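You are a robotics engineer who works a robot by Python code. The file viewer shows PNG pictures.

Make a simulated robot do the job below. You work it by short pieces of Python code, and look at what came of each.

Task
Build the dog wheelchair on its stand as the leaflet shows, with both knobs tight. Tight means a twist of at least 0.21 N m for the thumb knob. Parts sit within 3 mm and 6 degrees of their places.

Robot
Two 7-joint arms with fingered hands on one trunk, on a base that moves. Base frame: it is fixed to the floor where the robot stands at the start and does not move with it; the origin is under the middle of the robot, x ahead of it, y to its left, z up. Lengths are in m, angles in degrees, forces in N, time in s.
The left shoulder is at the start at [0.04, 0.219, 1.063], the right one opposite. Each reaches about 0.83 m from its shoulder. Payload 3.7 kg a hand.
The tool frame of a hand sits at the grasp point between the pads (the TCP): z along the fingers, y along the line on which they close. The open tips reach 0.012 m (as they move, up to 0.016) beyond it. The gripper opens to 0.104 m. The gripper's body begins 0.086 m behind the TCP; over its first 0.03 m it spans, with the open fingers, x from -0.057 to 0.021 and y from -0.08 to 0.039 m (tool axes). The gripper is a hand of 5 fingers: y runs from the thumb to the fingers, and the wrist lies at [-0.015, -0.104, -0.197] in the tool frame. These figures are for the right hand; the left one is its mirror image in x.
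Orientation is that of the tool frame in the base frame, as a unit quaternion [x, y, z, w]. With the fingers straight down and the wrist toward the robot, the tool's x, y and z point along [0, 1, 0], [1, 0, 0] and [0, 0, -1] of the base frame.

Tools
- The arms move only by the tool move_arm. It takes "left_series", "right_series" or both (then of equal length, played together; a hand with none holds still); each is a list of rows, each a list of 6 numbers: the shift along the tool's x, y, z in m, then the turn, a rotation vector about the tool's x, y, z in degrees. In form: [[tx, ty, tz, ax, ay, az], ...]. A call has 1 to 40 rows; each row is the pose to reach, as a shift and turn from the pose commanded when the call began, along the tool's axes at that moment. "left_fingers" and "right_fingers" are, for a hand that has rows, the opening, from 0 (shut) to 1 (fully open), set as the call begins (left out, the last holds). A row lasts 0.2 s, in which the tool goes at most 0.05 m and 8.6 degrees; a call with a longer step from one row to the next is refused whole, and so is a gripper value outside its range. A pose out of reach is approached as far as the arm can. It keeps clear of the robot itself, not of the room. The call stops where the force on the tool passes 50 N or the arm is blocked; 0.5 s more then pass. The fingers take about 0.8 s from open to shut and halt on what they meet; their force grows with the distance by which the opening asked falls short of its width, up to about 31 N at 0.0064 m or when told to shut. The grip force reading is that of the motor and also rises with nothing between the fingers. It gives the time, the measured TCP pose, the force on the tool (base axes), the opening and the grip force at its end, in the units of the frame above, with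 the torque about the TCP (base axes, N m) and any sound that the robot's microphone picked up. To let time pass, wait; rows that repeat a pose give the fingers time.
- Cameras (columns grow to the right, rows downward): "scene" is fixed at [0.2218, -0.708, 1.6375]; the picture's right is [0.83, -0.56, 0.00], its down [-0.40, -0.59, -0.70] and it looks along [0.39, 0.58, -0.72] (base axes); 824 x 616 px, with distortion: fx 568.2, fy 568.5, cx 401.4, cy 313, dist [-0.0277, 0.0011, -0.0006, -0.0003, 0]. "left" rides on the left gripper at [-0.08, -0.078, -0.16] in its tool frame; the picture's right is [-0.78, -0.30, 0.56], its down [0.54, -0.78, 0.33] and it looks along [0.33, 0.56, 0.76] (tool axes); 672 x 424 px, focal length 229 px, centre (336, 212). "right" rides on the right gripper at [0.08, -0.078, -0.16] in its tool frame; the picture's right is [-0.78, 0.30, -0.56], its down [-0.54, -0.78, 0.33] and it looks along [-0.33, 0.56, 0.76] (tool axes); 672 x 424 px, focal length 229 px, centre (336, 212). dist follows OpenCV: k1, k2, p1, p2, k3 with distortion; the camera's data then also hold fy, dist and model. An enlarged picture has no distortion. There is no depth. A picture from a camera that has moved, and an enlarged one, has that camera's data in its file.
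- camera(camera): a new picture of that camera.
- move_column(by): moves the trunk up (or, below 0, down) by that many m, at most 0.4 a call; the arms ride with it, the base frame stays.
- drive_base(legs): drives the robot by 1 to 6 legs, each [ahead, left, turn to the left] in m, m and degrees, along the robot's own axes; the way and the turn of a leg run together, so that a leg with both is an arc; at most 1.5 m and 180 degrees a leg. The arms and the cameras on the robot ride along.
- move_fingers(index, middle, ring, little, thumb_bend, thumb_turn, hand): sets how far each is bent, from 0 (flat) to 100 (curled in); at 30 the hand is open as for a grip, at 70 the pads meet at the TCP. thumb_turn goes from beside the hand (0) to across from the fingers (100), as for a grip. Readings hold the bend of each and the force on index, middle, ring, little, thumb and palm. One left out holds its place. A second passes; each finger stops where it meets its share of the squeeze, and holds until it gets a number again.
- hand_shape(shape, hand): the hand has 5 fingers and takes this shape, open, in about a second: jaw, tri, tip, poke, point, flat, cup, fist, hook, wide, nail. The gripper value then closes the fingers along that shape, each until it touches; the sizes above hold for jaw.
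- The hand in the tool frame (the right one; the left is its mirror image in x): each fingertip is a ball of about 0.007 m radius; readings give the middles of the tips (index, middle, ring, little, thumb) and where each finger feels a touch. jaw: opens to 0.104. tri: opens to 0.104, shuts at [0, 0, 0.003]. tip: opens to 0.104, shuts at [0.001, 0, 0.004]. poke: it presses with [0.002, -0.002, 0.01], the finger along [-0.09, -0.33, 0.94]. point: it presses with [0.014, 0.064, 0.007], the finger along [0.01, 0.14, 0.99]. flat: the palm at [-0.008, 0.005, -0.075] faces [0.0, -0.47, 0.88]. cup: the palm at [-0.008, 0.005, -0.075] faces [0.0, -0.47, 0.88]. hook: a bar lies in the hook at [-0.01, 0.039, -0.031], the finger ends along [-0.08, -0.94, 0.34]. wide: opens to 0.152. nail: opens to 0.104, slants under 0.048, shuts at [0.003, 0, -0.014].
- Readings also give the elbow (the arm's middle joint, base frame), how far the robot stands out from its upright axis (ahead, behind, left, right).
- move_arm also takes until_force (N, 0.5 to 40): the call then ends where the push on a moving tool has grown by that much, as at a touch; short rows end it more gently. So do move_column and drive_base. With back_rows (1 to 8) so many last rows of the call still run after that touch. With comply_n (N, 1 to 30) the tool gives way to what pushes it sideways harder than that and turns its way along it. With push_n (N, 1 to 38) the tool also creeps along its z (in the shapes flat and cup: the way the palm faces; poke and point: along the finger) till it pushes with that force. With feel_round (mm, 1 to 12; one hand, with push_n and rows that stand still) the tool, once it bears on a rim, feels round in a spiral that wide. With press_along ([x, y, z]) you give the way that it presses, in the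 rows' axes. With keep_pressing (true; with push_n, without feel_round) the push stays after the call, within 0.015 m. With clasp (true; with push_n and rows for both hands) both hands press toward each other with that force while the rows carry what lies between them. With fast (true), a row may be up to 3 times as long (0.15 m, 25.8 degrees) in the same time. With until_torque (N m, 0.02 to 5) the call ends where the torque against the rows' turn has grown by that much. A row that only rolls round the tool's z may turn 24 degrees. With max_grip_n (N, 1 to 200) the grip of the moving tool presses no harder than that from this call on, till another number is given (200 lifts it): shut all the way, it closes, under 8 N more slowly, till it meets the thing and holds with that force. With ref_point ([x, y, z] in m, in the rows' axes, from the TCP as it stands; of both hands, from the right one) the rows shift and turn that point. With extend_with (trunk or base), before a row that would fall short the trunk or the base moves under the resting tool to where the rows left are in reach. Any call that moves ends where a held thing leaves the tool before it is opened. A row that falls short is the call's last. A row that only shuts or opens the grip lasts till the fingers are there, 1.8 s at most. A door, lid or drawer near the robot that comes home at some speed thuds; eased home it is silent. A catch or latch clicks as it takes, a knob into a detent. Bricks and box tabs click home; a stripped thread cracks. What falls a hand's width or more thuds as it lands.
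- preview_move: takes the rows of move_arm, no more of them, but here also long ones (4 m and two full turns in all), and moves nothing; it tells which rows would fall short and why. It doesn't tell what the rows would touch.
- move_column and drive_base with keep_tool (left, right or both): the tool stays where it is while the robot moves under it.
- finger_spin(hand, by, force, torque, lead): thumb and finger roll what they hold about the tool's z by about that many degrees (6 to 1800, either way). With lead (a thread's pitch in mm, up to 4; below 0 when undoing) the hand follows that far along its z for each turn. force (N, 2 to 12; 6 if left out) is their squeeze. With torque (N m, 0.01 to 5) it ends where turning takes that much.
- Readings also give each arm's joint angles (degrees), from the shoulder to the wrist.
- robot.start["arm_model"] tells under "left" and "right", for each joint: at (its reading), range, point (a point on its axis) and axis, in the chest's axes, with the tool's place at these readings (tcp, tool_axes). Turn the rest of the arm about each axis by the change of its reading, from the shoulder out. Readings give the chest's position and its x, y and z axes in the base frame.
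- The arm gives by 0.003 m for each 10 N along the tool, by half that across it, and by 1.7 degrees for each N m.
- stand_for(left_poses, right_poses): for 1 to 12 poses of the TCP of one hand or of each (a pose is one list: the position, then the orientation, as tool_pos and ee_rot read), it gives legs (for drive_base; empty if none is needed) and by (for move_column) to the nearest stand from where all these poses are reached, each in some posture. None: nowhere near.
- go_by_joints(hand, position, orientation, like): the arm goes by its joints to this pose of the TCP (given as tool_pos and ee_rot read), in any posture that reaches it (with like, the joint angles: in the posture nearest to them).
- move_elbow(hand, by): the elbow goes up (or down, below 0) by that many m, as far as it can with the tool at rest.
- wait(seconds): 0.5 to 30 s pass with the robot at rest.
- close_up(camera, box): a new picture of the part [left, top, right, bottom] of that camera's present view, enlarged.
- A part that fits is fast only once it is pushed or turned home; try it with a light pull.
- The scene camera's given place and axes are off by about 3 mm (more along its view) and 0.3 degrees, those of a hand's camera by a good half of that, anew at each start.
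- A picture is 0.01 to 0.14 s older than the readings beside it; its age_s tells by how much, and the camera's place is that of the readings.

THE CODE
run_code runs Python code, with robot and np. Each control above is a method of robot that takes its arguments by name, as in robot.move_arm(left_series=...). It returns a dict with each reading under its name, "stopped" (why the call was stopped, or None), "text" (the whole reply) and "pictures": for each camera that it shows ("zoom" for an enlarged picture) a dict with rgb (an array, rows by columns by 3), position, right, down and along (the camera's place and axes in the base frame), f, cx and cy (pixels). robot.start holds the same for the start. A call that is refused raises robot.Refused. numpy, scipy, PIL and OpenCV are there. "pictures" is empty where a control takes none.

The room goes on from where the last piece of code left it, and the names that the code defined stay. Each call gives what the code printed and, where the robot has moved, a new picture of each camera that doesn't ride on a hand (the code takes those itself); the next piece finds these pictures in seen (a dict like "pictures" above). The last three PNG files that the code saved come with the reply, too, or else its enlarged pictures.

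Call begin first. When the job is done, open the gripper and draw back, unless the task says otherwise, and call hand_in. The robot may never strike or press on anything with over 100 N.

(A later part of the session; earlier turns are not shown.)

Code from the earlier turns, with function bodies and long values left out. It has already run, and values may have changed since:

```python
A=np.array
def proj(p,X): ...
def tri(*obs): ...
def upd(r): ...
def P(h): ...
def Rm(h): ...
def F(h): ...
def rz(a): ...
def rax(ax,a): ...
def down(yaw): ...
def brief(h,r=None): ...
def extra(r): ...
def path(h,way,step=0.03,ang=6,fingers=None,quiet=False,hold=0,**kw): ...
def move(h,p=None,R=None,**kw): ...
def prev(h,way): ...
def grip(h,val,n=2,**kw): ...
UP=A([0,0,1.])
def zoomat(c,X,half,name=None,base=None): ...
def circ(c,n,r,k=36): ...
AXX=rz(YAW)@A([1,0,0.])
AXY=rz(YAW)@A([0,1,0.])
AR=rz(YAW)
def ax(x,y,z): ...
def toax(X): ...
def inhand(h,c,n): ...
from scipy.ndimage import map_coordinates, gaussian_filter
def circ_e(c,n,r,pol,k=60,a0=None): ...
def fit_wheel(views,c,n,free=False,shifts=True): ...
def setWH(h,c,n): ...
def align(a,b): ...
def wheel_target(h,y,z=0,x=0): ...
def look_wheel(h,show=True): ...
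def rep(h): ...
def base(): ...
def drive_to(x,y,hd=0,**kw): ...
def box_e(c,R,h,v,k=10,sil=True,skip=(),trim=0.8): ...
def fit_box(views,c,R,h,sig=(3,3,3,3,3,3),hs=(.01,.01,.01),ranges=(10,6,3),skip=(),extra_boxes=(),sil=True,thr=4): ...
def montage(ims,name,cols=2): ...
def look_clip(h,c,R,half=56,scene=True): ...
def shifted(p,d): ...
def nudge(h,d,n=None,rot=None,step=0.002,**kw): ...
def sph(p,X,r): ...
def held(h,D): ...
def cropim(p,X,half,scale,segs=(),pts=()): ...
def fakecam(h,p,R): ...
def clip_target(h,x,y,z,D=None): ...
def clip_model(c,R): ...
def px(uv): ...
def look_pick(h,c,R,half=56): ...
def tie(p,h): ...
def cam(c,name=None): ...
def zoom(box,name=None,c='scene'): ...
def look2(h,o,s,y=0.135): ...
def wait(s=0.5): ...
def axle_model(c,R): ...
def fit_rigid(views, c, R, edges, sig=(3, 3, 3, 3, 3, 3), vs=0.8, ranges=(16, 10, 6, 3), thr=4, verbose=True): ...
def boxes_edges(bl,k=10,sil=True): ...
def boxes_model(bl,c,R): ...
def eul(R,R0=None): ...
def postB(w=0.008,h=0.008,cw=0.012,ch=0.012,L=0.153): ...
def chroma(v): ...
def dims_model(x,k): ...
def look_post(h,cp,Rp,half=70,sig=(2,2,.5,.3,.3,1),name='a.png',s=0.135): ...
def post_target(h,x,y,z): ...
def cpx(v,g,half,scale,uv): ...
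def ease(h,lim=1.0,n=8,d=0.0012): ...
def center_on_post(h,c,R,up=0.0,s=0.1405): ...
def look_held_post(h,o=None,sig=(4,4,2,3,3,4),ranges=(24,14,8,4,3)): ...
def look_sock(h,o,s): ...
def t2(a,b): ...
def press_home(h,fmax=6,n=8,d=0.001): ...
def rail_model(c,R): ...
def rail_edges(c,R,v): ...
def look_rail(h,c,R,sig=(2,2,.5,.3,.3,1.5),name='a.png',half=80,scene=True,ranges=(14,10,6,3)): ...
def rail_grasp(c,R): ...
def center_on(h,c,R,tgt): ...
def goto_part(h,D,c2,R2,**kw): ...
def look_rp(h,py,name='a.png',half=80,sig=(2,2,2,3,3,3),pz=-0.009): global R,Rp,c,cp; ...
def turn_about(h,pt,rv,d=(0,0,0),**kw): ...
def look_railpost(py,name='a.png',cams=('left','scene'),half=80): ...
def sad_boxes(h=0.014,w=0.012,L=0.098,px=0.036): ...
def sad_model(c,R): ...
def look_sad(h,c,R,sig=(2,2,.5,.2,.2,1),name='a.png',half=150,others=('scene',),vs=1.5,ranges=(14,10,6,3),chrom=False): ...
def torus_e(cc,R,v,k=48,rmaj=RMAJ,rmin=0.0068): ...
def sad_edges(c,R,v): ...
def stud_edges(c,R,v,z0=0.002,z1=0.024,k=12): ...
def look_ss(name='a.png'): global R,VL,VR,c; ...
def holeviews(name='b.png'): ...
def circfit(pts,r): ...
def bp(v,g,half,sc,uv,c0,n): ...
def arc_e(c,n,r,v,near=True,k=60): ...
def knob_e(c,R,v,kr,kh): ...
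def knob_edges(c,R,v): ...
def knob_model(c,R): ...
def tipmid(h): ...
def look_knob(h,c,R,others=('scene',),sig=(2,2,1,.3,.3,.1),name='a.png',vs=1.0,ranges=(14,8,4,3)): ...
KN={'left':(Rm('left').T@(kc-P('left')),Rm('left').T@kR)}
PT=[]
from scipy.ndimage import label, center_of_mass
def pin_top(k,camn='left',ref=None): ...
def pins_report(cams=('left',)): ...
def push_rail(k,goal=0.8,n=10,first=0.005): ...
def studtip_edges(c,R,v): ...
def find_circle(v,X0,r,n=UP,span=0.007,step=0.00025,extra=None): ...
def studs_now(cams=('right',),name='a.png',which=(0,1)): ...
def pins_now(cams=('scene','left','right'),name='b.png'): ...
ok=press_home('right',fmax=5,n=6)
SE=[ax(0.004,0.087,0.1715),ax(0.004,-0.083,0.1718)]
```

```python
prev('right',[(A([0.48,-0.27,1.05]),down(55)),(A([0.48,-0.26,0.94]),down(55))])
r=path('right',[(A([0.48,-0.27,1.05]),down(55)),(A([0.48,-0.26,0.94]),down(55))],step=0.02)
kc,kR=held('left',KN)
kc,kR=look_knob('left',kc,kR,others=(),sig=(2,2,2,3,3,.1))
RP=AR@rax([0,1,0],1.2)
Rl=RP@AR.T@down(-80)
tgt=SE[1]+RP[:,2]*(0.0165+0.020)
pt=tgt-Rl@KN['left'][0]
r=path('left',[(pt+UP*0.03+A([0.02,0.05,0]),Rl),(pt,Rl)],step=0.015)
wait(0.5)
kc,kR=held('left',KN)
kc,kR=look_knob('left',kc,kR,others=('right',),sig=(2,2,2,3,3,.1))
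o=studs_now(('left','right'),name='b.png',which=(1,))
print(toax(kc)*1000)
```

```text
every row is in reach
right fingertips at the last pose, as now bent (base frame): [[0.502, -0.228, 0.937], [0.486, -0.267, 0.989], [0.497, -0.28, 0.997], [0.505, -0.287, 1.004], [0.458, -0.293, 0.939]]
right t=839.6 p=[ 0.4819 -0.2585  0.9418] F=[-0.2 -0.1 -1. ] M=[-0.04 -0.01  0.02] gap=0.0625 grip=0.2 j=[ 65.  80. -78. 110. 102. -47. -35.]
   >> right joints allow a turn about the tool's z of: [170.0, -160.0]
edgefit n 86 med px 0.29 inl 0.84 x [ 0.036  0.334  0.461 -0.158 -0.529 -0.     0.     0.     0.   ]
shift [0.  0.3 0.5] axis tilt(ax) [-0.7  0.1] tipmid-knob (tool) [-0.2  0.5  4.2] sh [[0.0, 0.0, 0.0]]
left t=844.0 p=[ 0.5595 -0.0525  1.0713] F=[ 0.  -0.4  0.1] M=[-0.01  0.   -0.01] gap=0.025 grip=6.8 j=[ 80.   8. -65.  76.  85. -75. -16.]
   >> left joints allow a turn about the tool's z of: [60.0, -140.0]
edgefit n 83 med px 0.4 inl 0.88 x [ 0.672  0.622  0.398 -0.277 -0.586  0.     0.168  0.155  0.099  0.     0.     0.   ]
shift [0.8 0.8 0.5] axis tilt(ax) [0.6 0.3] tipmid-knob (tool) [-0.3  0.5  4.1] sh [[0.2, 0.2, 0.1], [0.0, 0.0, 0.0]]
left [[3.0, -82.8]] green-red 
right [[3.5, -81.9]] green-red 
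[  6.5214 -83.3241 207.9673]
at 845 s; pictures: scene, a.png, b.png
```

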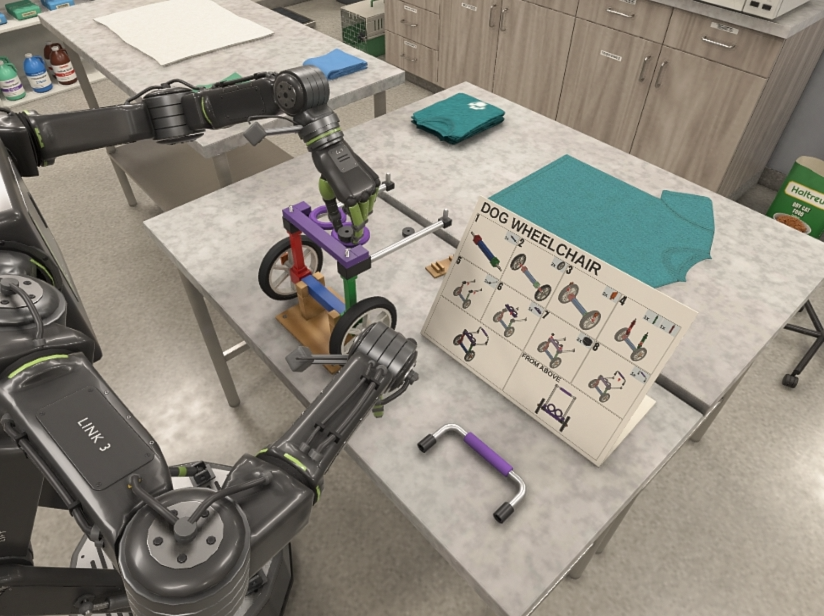

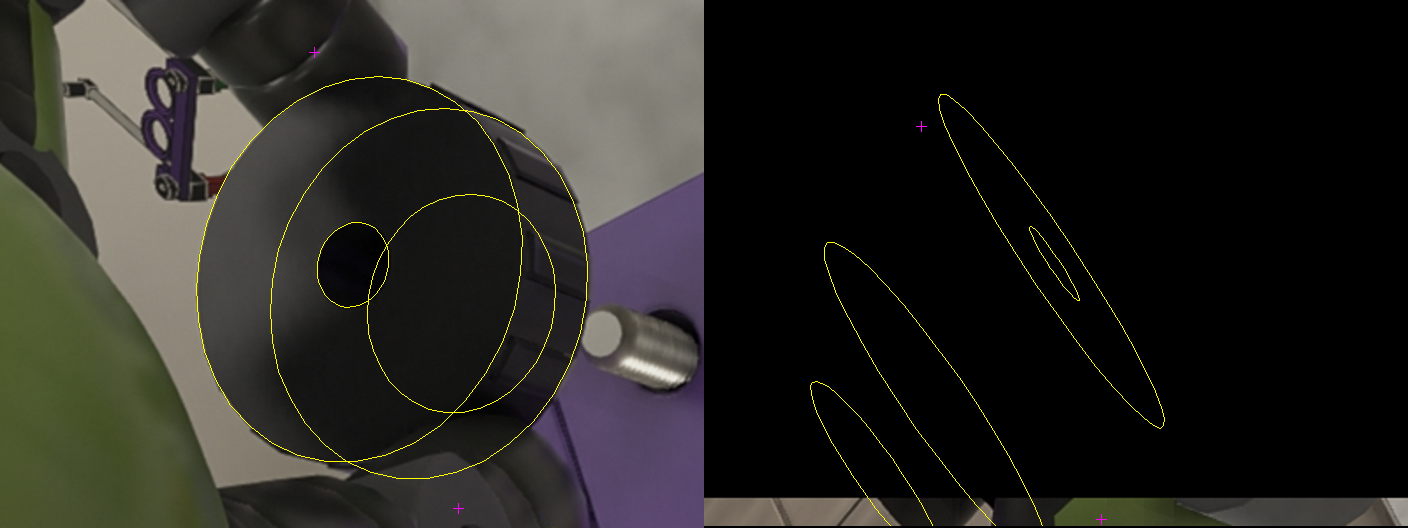

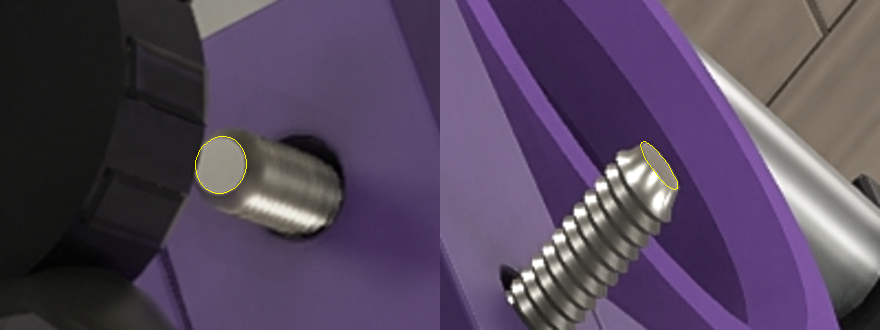

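```python
r=move('right',A([0.49,-0.25,0.975]),down(75),step=0.02)
wait(0.5)
def look_ks(k,cams=('left','scene','right'),name='a.png',stud=True):
    global kc,kR,ks
    kc,kR=held('left',KN); m=(kc+SE[k])/2
    V=[zoomat(cn,m,69 if cn=='scene' else 56) for cn in cams]
    c2,R2,sh=fit_rigid(V,kc,kR,knob_edges,sig=(2,2,2,2,2,.1),ranges=(14,8,4,3),vs=1.0,thr=3)
    obs=[]; bot=c2-R2[:,2]*0.0165
    if stud:
        for v,s in zip(V,sh):
            X,sc=find_circle(v,SE[k]+s,0.002,span=0.004); q=dict(v); q['position']=v['position']-s; u=proj(v,X); obs.append((q,u[0],u[1]))
        ks,e=tri(*obs); print('stud',(toax(ks)*1000).round(1),np.round(e,2),'knob bottom - stud',((bot-ks)@AR*1000).round(1))
    print('knob top',(toax(c2)*1000).round(1),'tilt',np.degrees(R2[:,2]@AR)[:2].round(1),'sh',(sh*1000).round(1).tolist())
    kc,kR=c2+sh[0],R2; KN['left']=(Rm('left').T@(kc-P('left')),Rm('left').T@kR)
    montage([cropim(v,m,230 if cn=='left' else 150,1.5 if cn=='left' else 2.3,segs=knob_model(c2+s,R2)+[circ(ks+s,UP,0.002),A([c2+s,c2+s-R2[:,2]*0.05])]) for cn,v,s in zip(cams,V,sh)],name)
    return bot-ks
dd=look_ks(1)
```

```text
right t=846.4 p=[ 0.4894 -0.2515  0.9755] F=[ 0.1 -0.2 -0.4] M=[-0.02  0.01 -0.02] gap=0.0625 grip=0.0 j=[ 69.  74. -73. 102. 114. -64. -56.]
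   >> right joints allow a turn about the tool's z of: [190.0, -140.0]
   err mm [-0.6 -1.5  0.5] deg 0.52
edgefit n 224 med px 0.29 inl 0.88 x [ 0.416 -0.628  1.196 -0.019 -0.652  0.     0.796  0.661 -0.417 -0.031  0.038 -0.008 -0.344 -1.234  0.807]
stud [  3.2 -82.1 173.6] [1.73 3.35 1.76] knob bottom - stud [ 2.1 -1.  18.2]
knob top [  5.4 -83.  208.3] tilt [0.5 0.1] sh [[0.8, 0.7, -0.4], [-0.0, 0.0, -0.0], [-0.3, -1.2, 0.8]]
at 847 s; pictures: scene, a.png
```

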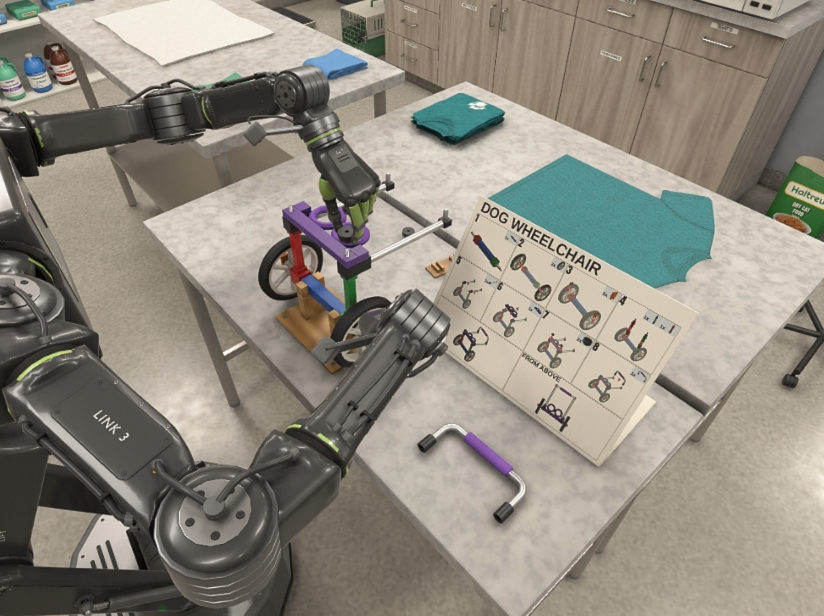

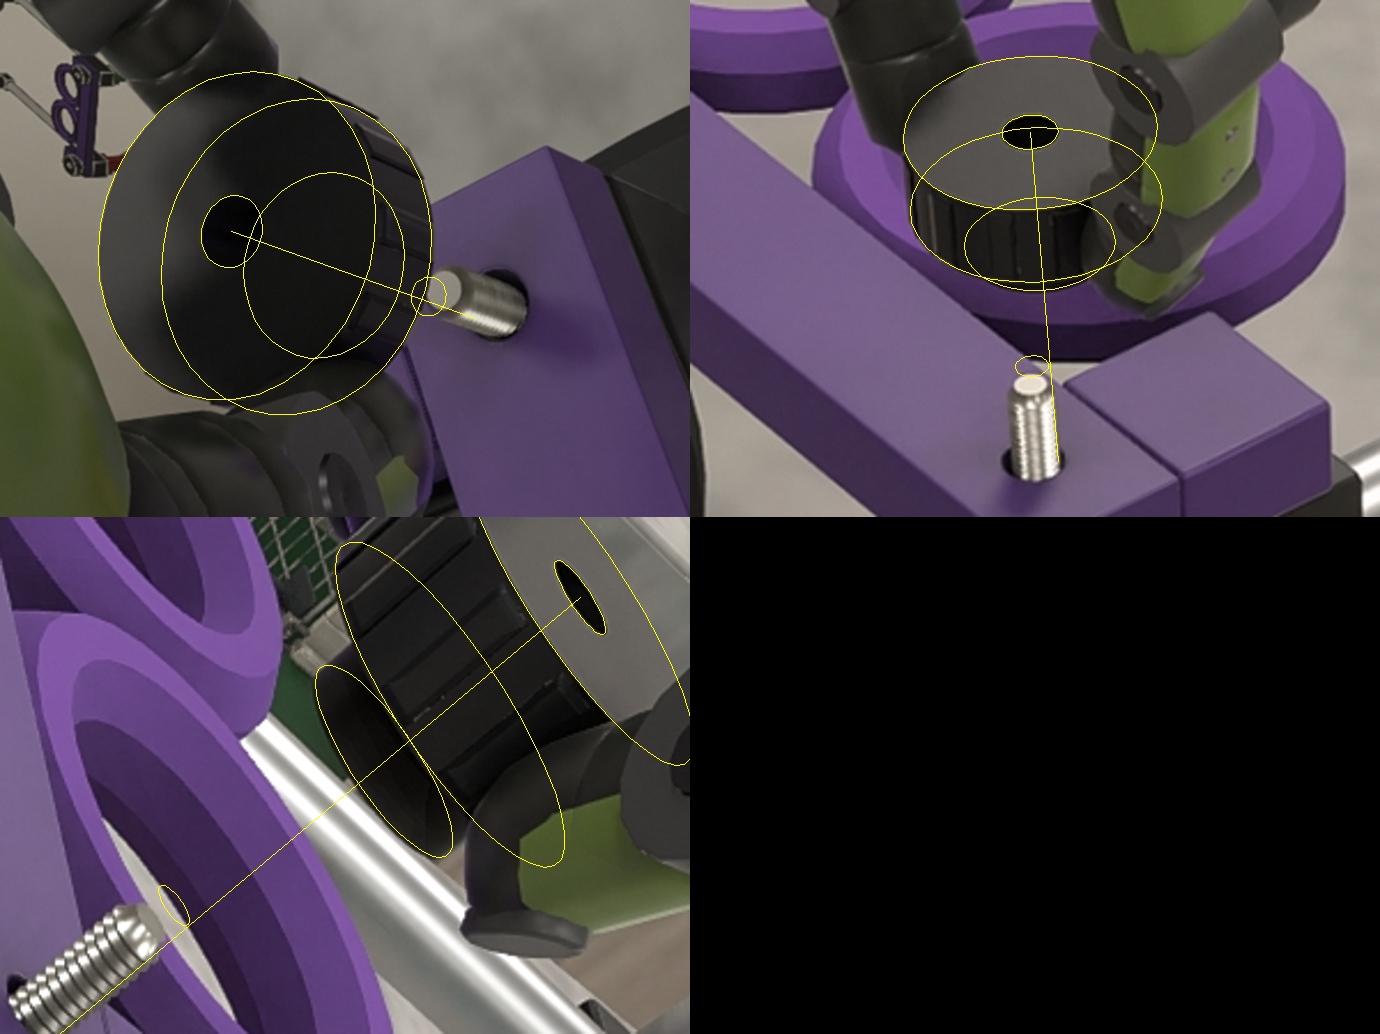

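```python
def ks_views(k,cams=('left','scene','right')):
    global KV
    kc,kR=held('left',KN); m=(kc+SE[k])/2
    V=[zoomat(cn,m,69 if cn=='scene' else 56) for cn in cams]
    c2,R2,sh=fit_rigid(V,kc,kR,knob_edges,sig=(2,2,2,2,2,.1),ranges=(14,8,4,3),vs=1.0,thr=3)
    KV=dict(V=V,m=m,c=c2,R=R2,sh=sh,cams=cams)
    KN['left']=(Rm('left').T@(c2+sh[0]-P('left')),Rm('left').T@R2)
    print('knob top',(toax(c2)*1000).round(1),'tilt',np.degrees(R2[:,2]@AR)[:2].round(1),'sh',(sh*1000).round(1).tolist())
    montage([cropim(v,m,230 if cn=='left' else 150,1.5 if cn=='left' else 2.3,segs=knob_model(c2+s,R2)+[A([c2+s,c2+s-R2[:,2]*0.05])]) for cn,v,s in zip(cams,V,sh)],'a.png')
def ks_pick(uvs):
    obs=[]
    for cn,v,s,uv in zip(KV['cams'],KV['V'],KV['sh'],uvs):
        if uv is None: continue
        _,a,b=cpx(v,KV['m'],230 if cn=='left' else 150,1.5 if cn=='left' else 2.3,uv); q=dict(v); q['position']=v['position']-s; obs.append((q,a,b))
    X,e=tri(*obs); bot=KV['c']-KV['R'][:,2]*0.0165
    print('stud',(toax(X)*1000).round(1),np.round(e,2),'knob bottom - stud',((bot-X)@AR*1000).round(1)); return X,bot-X
ks_views(1)
ks,dd=ks_pick([(444,291),(340,383),(146,410)])
```

```text
edgefit n 228 med px 0.28 inl 0.86 x [-1.08  -1.222  0.877 -0.061  0.021  0.     1.006  1.271 -0.768 -0.026  0.044  0.026 -0.99  -2.066  0.698]
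knob top [  5.1 -83.5 208.7] tilt [0.6 0.1] sh [[1.0, 1.3, -0.8], [-0.0, 0.0, 0.0], [-1.0, -2.1, 0.7]]
stud [  2.5 -83.2 172.4] [0.09 0.24 0.22] knob bottom - stud [ 2.4 -0.4 19.8]
at 847 s; pictures: a.png
```

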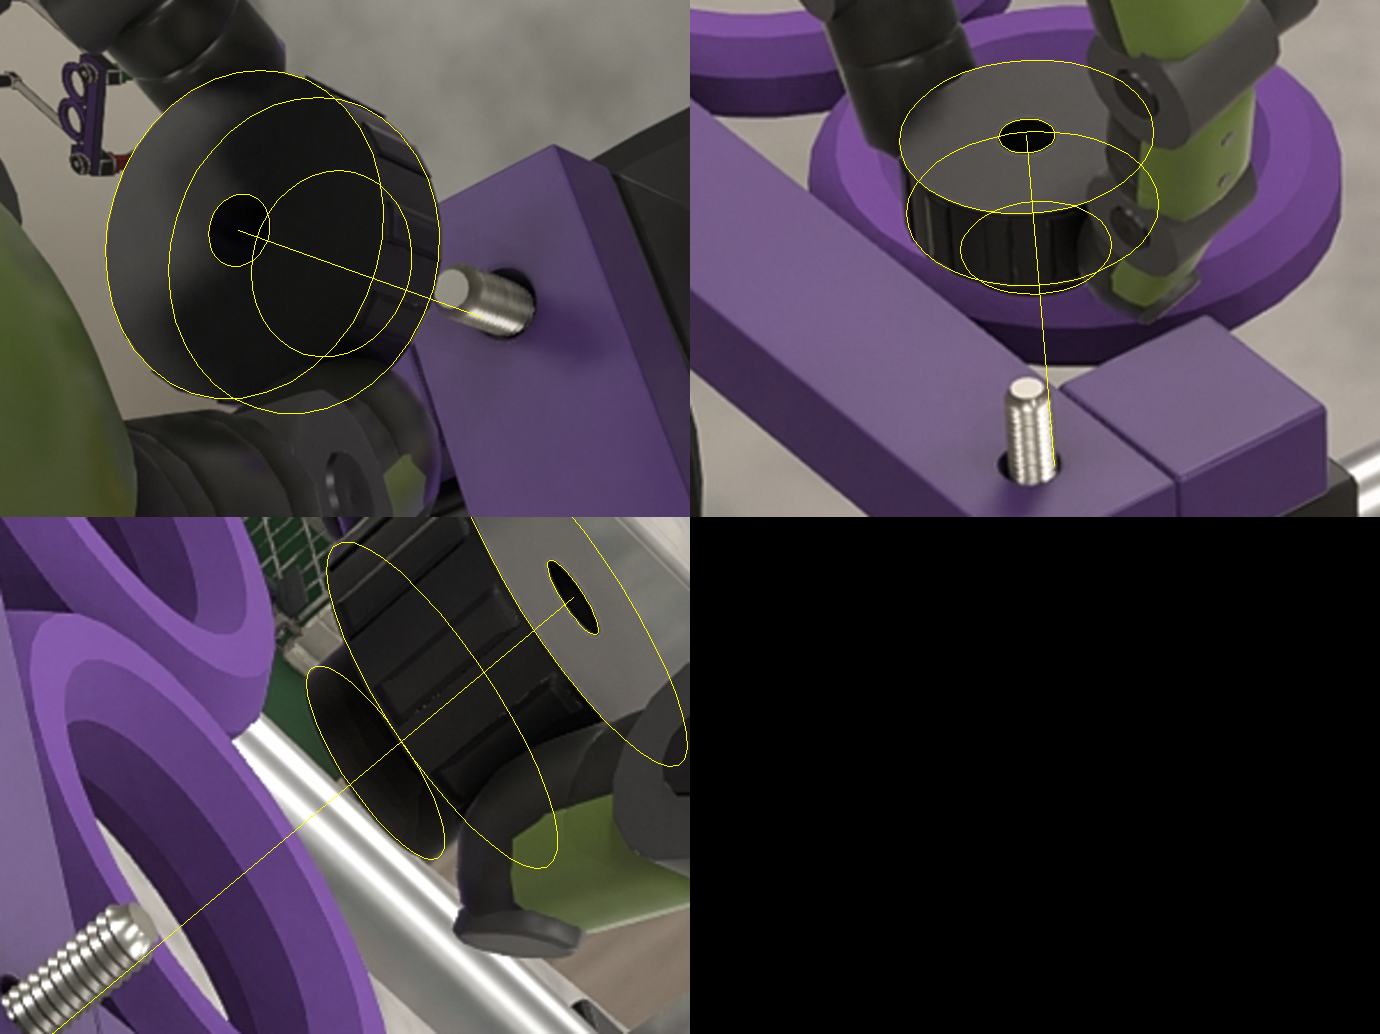

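```python
ks,dd=ks_pick([(451,289),(335,387),(138,410)])
r=nudge('left',-dd+UP*0.005,step=0.003,until_force=2)
wait(0.5)
ks_views(1)
```

```text
stud [  1.8 -83.2 172.1] [0.09 0.31 0.28] knob bottom - stud [ 3.1 -0.4 20.1]
left p=[ 0.5562 -0.0513  1.0568] Fax=[-1.  -0.5 -0.1] Max=[-0.01 -0.03  0.01] gap=0.025 ff=[6.2, 0.1, 0.0, 0.0, 6.3, 0.1] 
edgefit n 234 med px 0.27 inl 0.85 x [-1.311 -0.99   0.692  0.027 -0.035  0.     0.933  1.03  -0.145 -0.087  0.003 -0.045 -0.298 -1.307  0.822]
knob top [  1.4 -83.  194.1] tilt [0.5 0.1] sh [[0.9, 1.0, -0.1], [-0.1, 0.0, -0.0], [-0.3, -1.3, 0.8]]
at 849 s; pictures: scene, a.png
```

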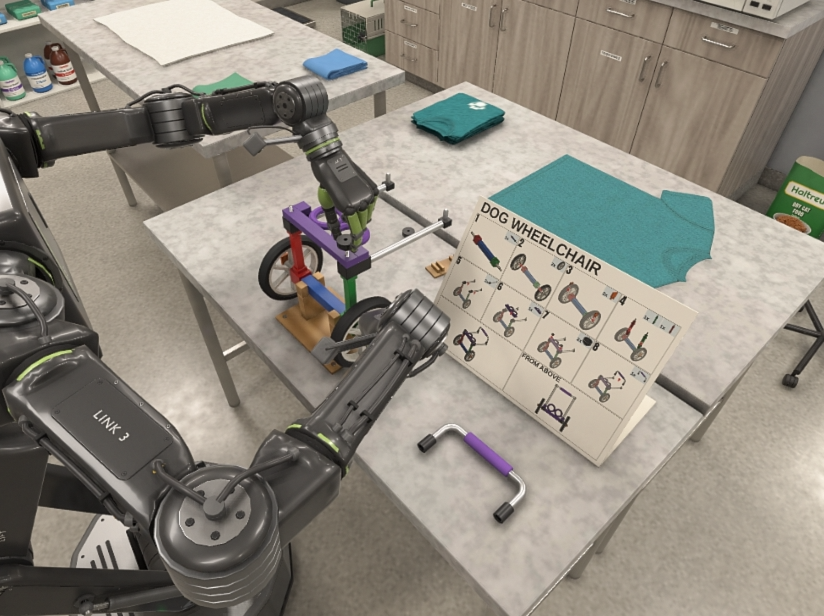

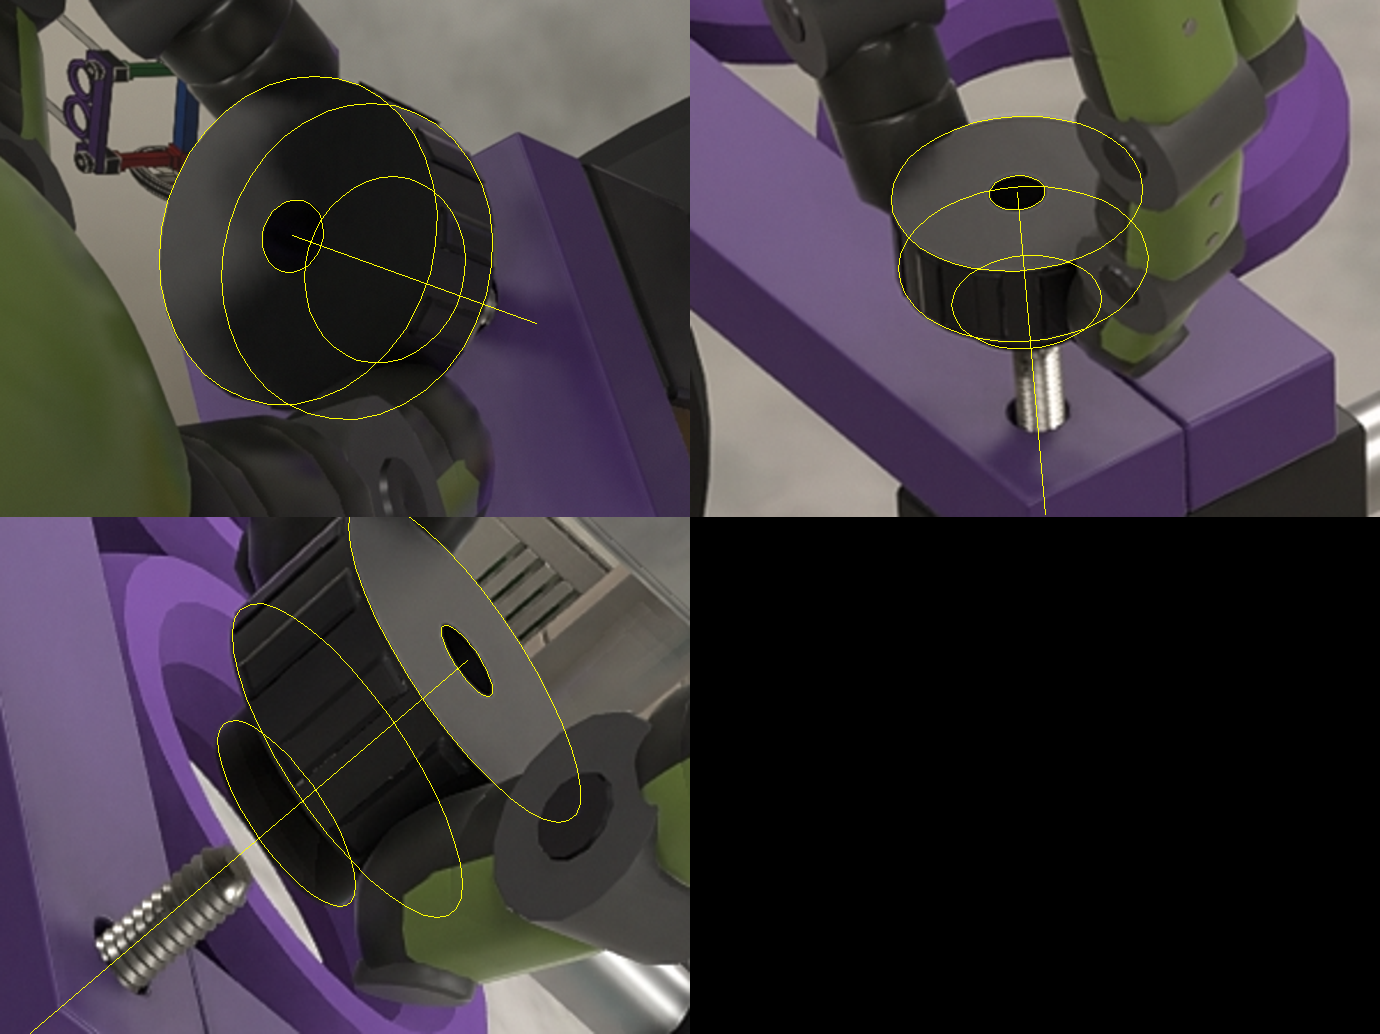

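```python
z0=P('left')[2]
r=nudge('left',AR@A([0.0005,0,-0.003]),step=0.001,until_force=1.5)
r=nudge('left',AR@A([0,0,-0.008]),step=0.0007,until_force=1.5)
wait(0.5); print(F('left'),(P('left')[2]-z0)*1000)
ks_views(1)
```

```text
left p=[ 0.5573 -0.0526  1.0535] Fax=[ 0.4 -0.9 -0.4] Max=[ 0.01 -0.03  0.01] gap=0.025 ff=[6.2, 0.0, 0.1, 0.0, 6.2, 0.1] 
left p=[ 0.5556 -0.0503  1.0471] Fax=[-0.3  0.3  1. ] Max=[-0.03 -0.01  0.  ] gap=0.025 ff=[6.1, 0.0, 0.0, 0.0, 6.3, 0.0] 
[-0.2 -0.7  0. ] -10.291780532046602
edgefit n 228 med px 0.28 inl 0.88 x [-0.431 -2.511  0.199  0.199 -1.112  0.     0.238  1.486 -0.568  0.005 -0.058 -0.035 -0.398 -1.465  1.001]
knob top [  1.6 -83.7 183.9] tilt [-0.7  0.1] sh [[0.2, 1.5, -0.6], [0.0, -0.1, -0.0], [-0.4, -1.5, 1.0]]
at 853 s; pictures: scene, a.png
```

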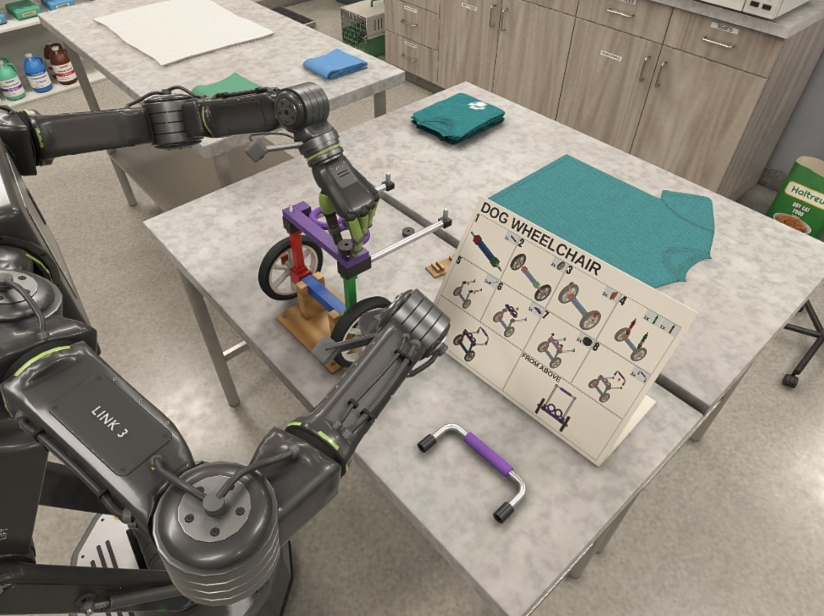

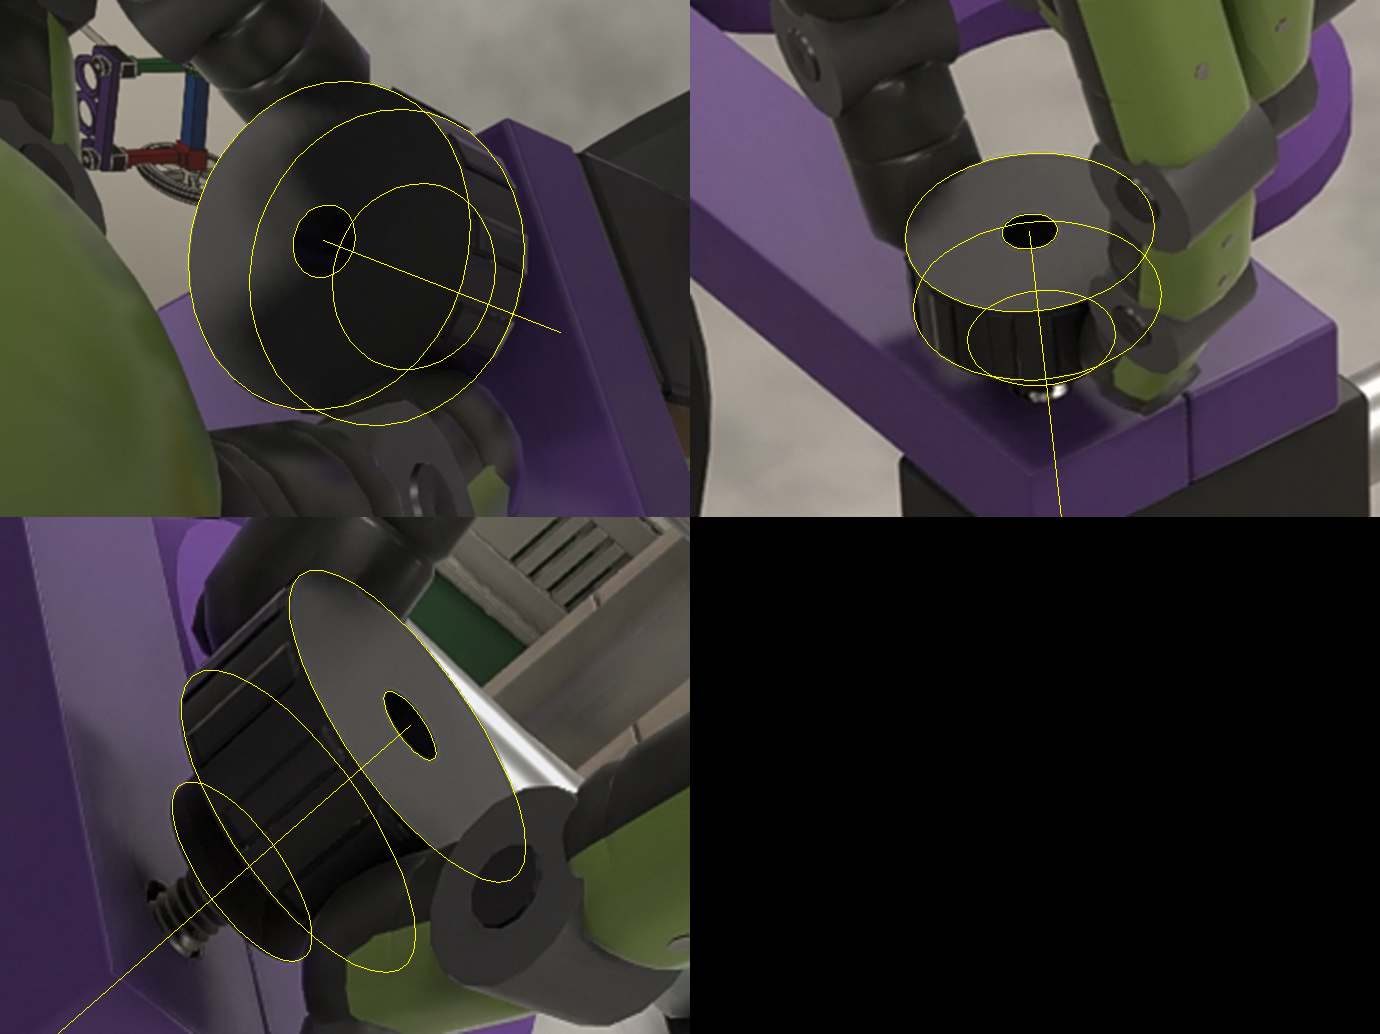

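```python
r=nudge('left',AR@A([0.0004,0,-0.005]),step=0.0005,until_force=1.5)
wait(0.5); print(F('left'),(P('left')[2]-z0)*1000)
ks_views(1)
```

```text
left p=[ 0.5567 -0.0513  1.0444] Fax=[0.2 1.  2. ] Max=[-0.01  0.   -0.01] gap=0.0249 ff=[6.4, 0.0, 0.0, 0.0, 6.6, 0.0] STOP stopped in row 9 (left hand): the force on the tool changed by as much as was asked; the c
[0.4 0.8 1.3] -12.891780532046537
edgefit n 237 med px 0.26 inl 0.8 x [-0.359 -0.954 -0.646 -0.17   1.572  0.     1.106  0.753  0.051 -0.101 -0.01  -0.098 -0.07  -0.883  0.878]
knob top [  2.5 -83.  180.8] tilt [0.9 0.1] sh [[1.1, 0.8, 0.1], [-0.1, -0.0, -0.1], [-0.1, -0.9, 0.9]]
at 856 s; pictures: scene, a.png
```

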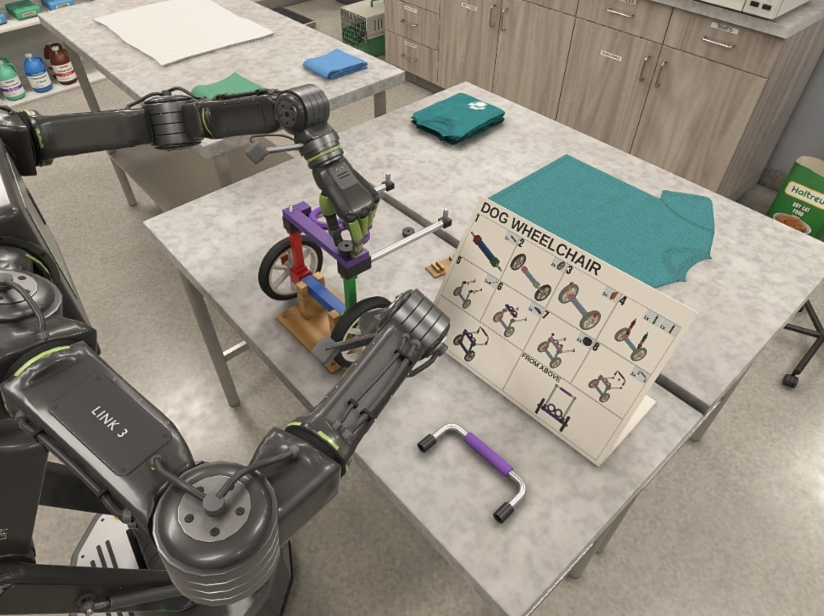

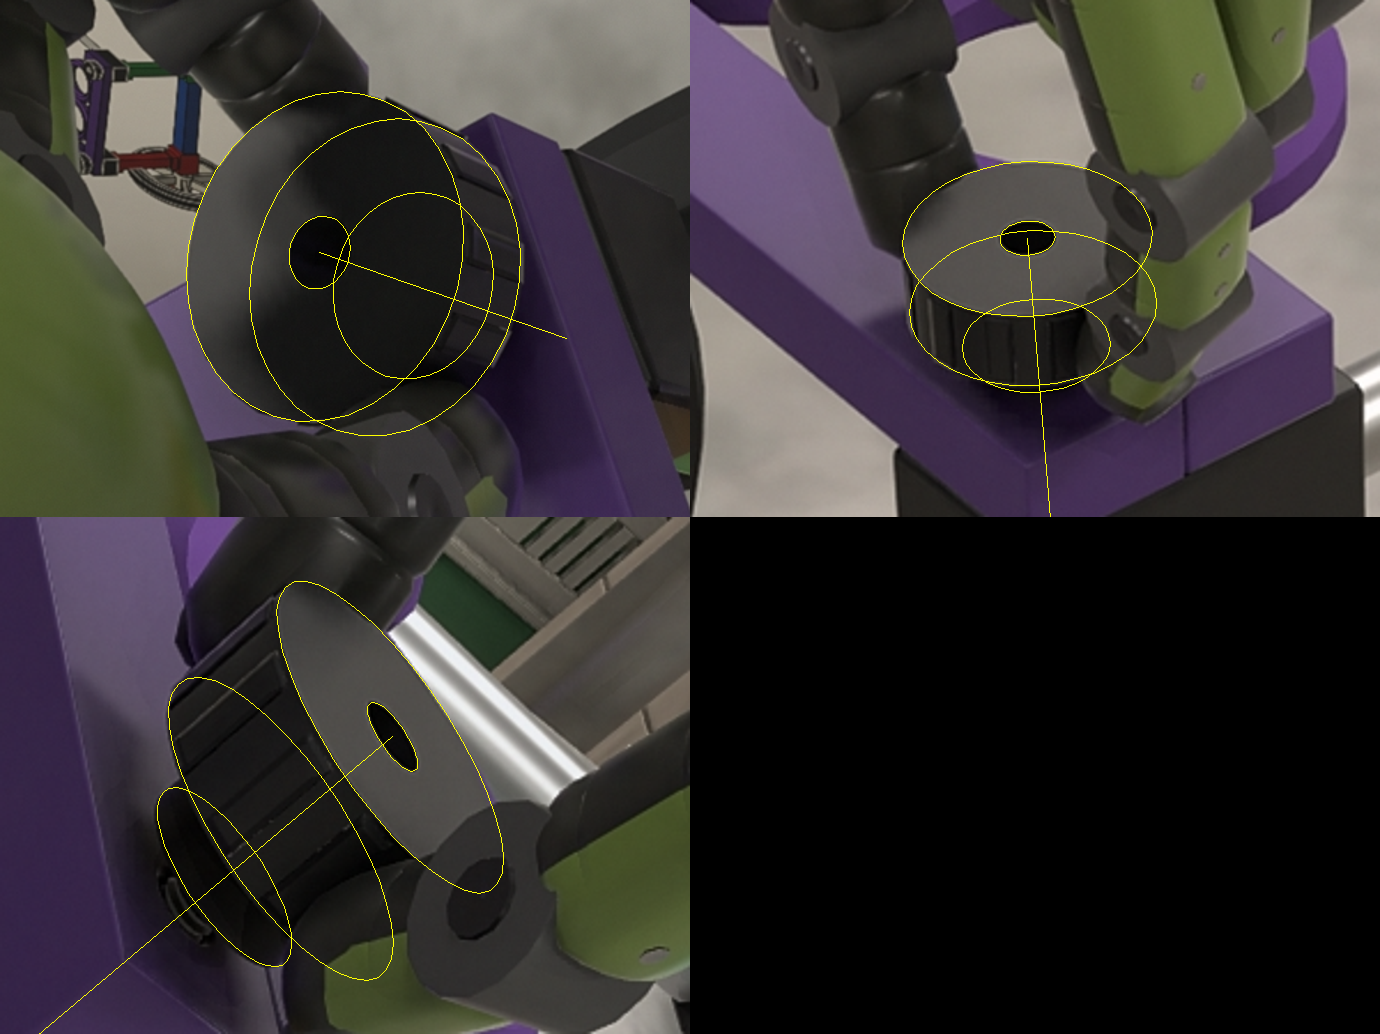

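```python
def spin(h,by,**kw):
    r=upd(robot.finger_spin(hand=h,by=by,**kw)); brief(h,r); extra(r); return r
r=spin('left',180,force=4,lead=1.0,torque=0.06)
wait(0.5)
KN['left']=(Rm('left').T@(KV['c']+KV['sh'][0]-UP*0.0005-P('left')),KN['left'][1])
ks_views(1)
```

```text
left t=870.9 p=[ 0.5568 -0.0517  1.0443] F=[-0.7 -0.2  0.7] M=[-0.02  0.01  0.02] gap=0.035 grip=0.0 j=[ 76.   8. -66.  78.  83. -72. -16.]
   >> fingers rolled: 179.0 | strokes: 7
edgefit n 251 med px 0.29 inl 0.81 x [ 0.071 -0.863  0.054 -0.005  0.616  0.     1.349  0.982 -0.244 -0.092  0.006 -0.034 -0.305 -1.267  0.636]
knob top [  3.6 -83.2 180.4] tilt [1.5 0.1] sh [[1.3, 1.0, -0.2], [-0.1, 0.0, -0.0], [-0.3, -1.3, 0.6]]
at 871 s; pictures: scene, a.png
```

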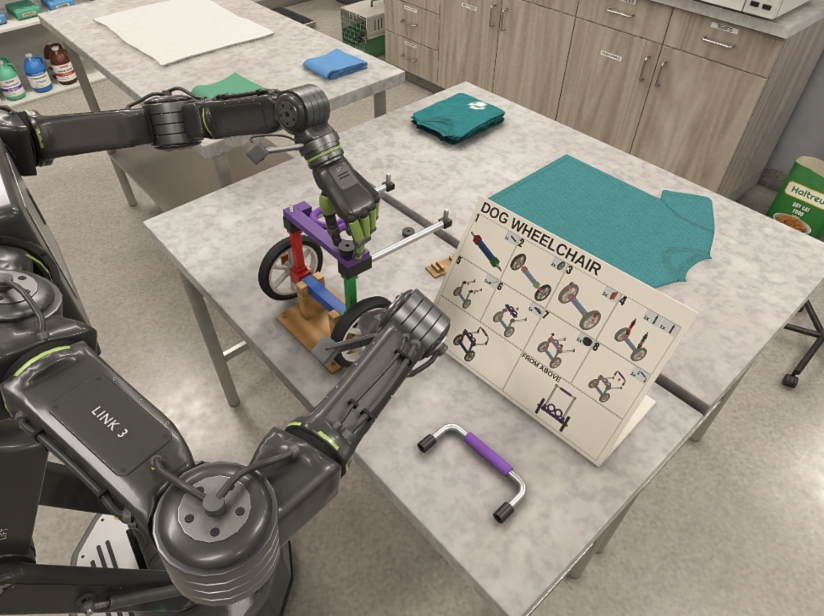

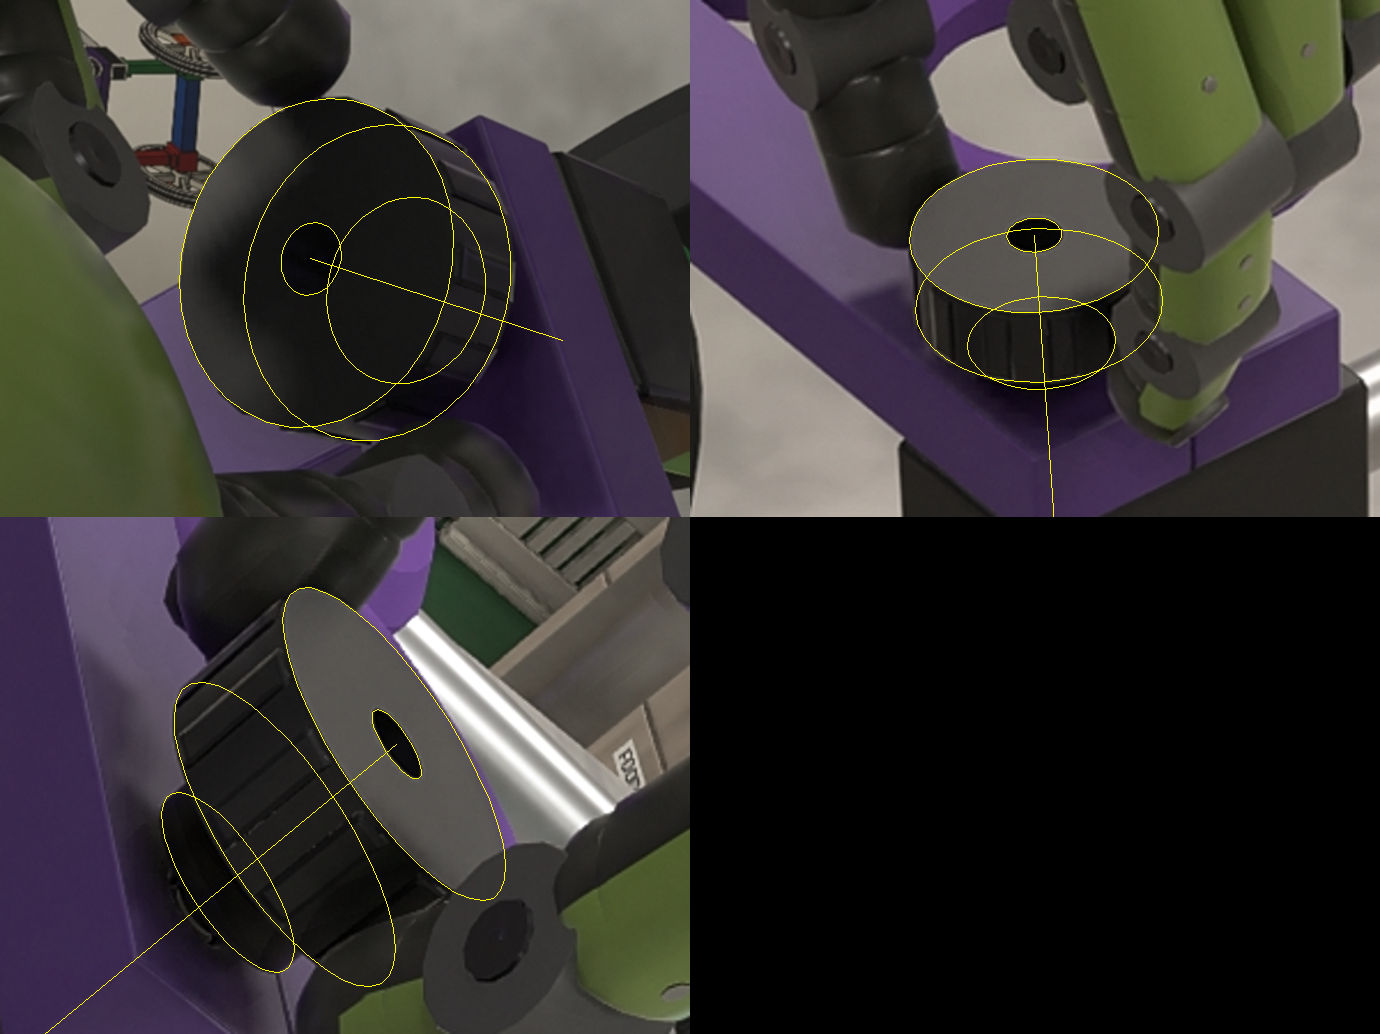

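```python
def recentre(h='left',depth=0.0045):
    k=KV['c']+KV['sh'][0]; d=k-KV['R'][:,2]*depth-(P(h)+Rm(h)@A([0,-0.0008,0.0035])); print('recentre',(d@AR*1000).round(1))
    if np.linalg.norm(d)>0.0007:
        nudge(h,d,hold=1); KN[h]=(Rm(h).T@(k-P(h)),KN[h][1])
recentre()
r=spin('left',720,force=4,lead=1.0,torque=0.06)
wait(0.5)
KN['left']=(Rm('left').T@(KV['c']+KV['sh'][0]-UP*0.002-P('left')),KN['left'][1])
ks_views(1)
```

```text
recentre [ 1.3  1.  -0.1]
left p=[ 0.558  -0.0501  1.0422] Fax=[ 0.3  0.2 -0.6] Max=[-0.02  0.02 -0.02] gap=0.035 ff=[0.0, 0.0, 0.0, 0.0, 0.0, 0.0] 
left t=915.9 p=[ 0.5578 -0.0502  1.0407] F=[0.2 0.3 0.3] M=[-0.01 -0.01 -0.05] gap=0.0338 grip=0.1 j=[ 76.   9. -66.  78.  83. -72. -17.]
   >> fingers rolled: 718.0 | strokes: 21
edgefit n 252 med px 0.25 inl 0.83 x [-1.229 -0.698 -0.783  0.082 -0.037  0.     0.81   0.992 -0.364 -0.101 -0.036 -0.053  0.004 -0.771  0.756]
knob top [  3.8 -83.  177.4] tilt [1.4 0. ] sh [[0.8, 1.0, -0.4], [-0.1, -0.0, -0.1], [0.0, -0.8, 0.8]]
at 916 s; pictures: scene, a.png
```

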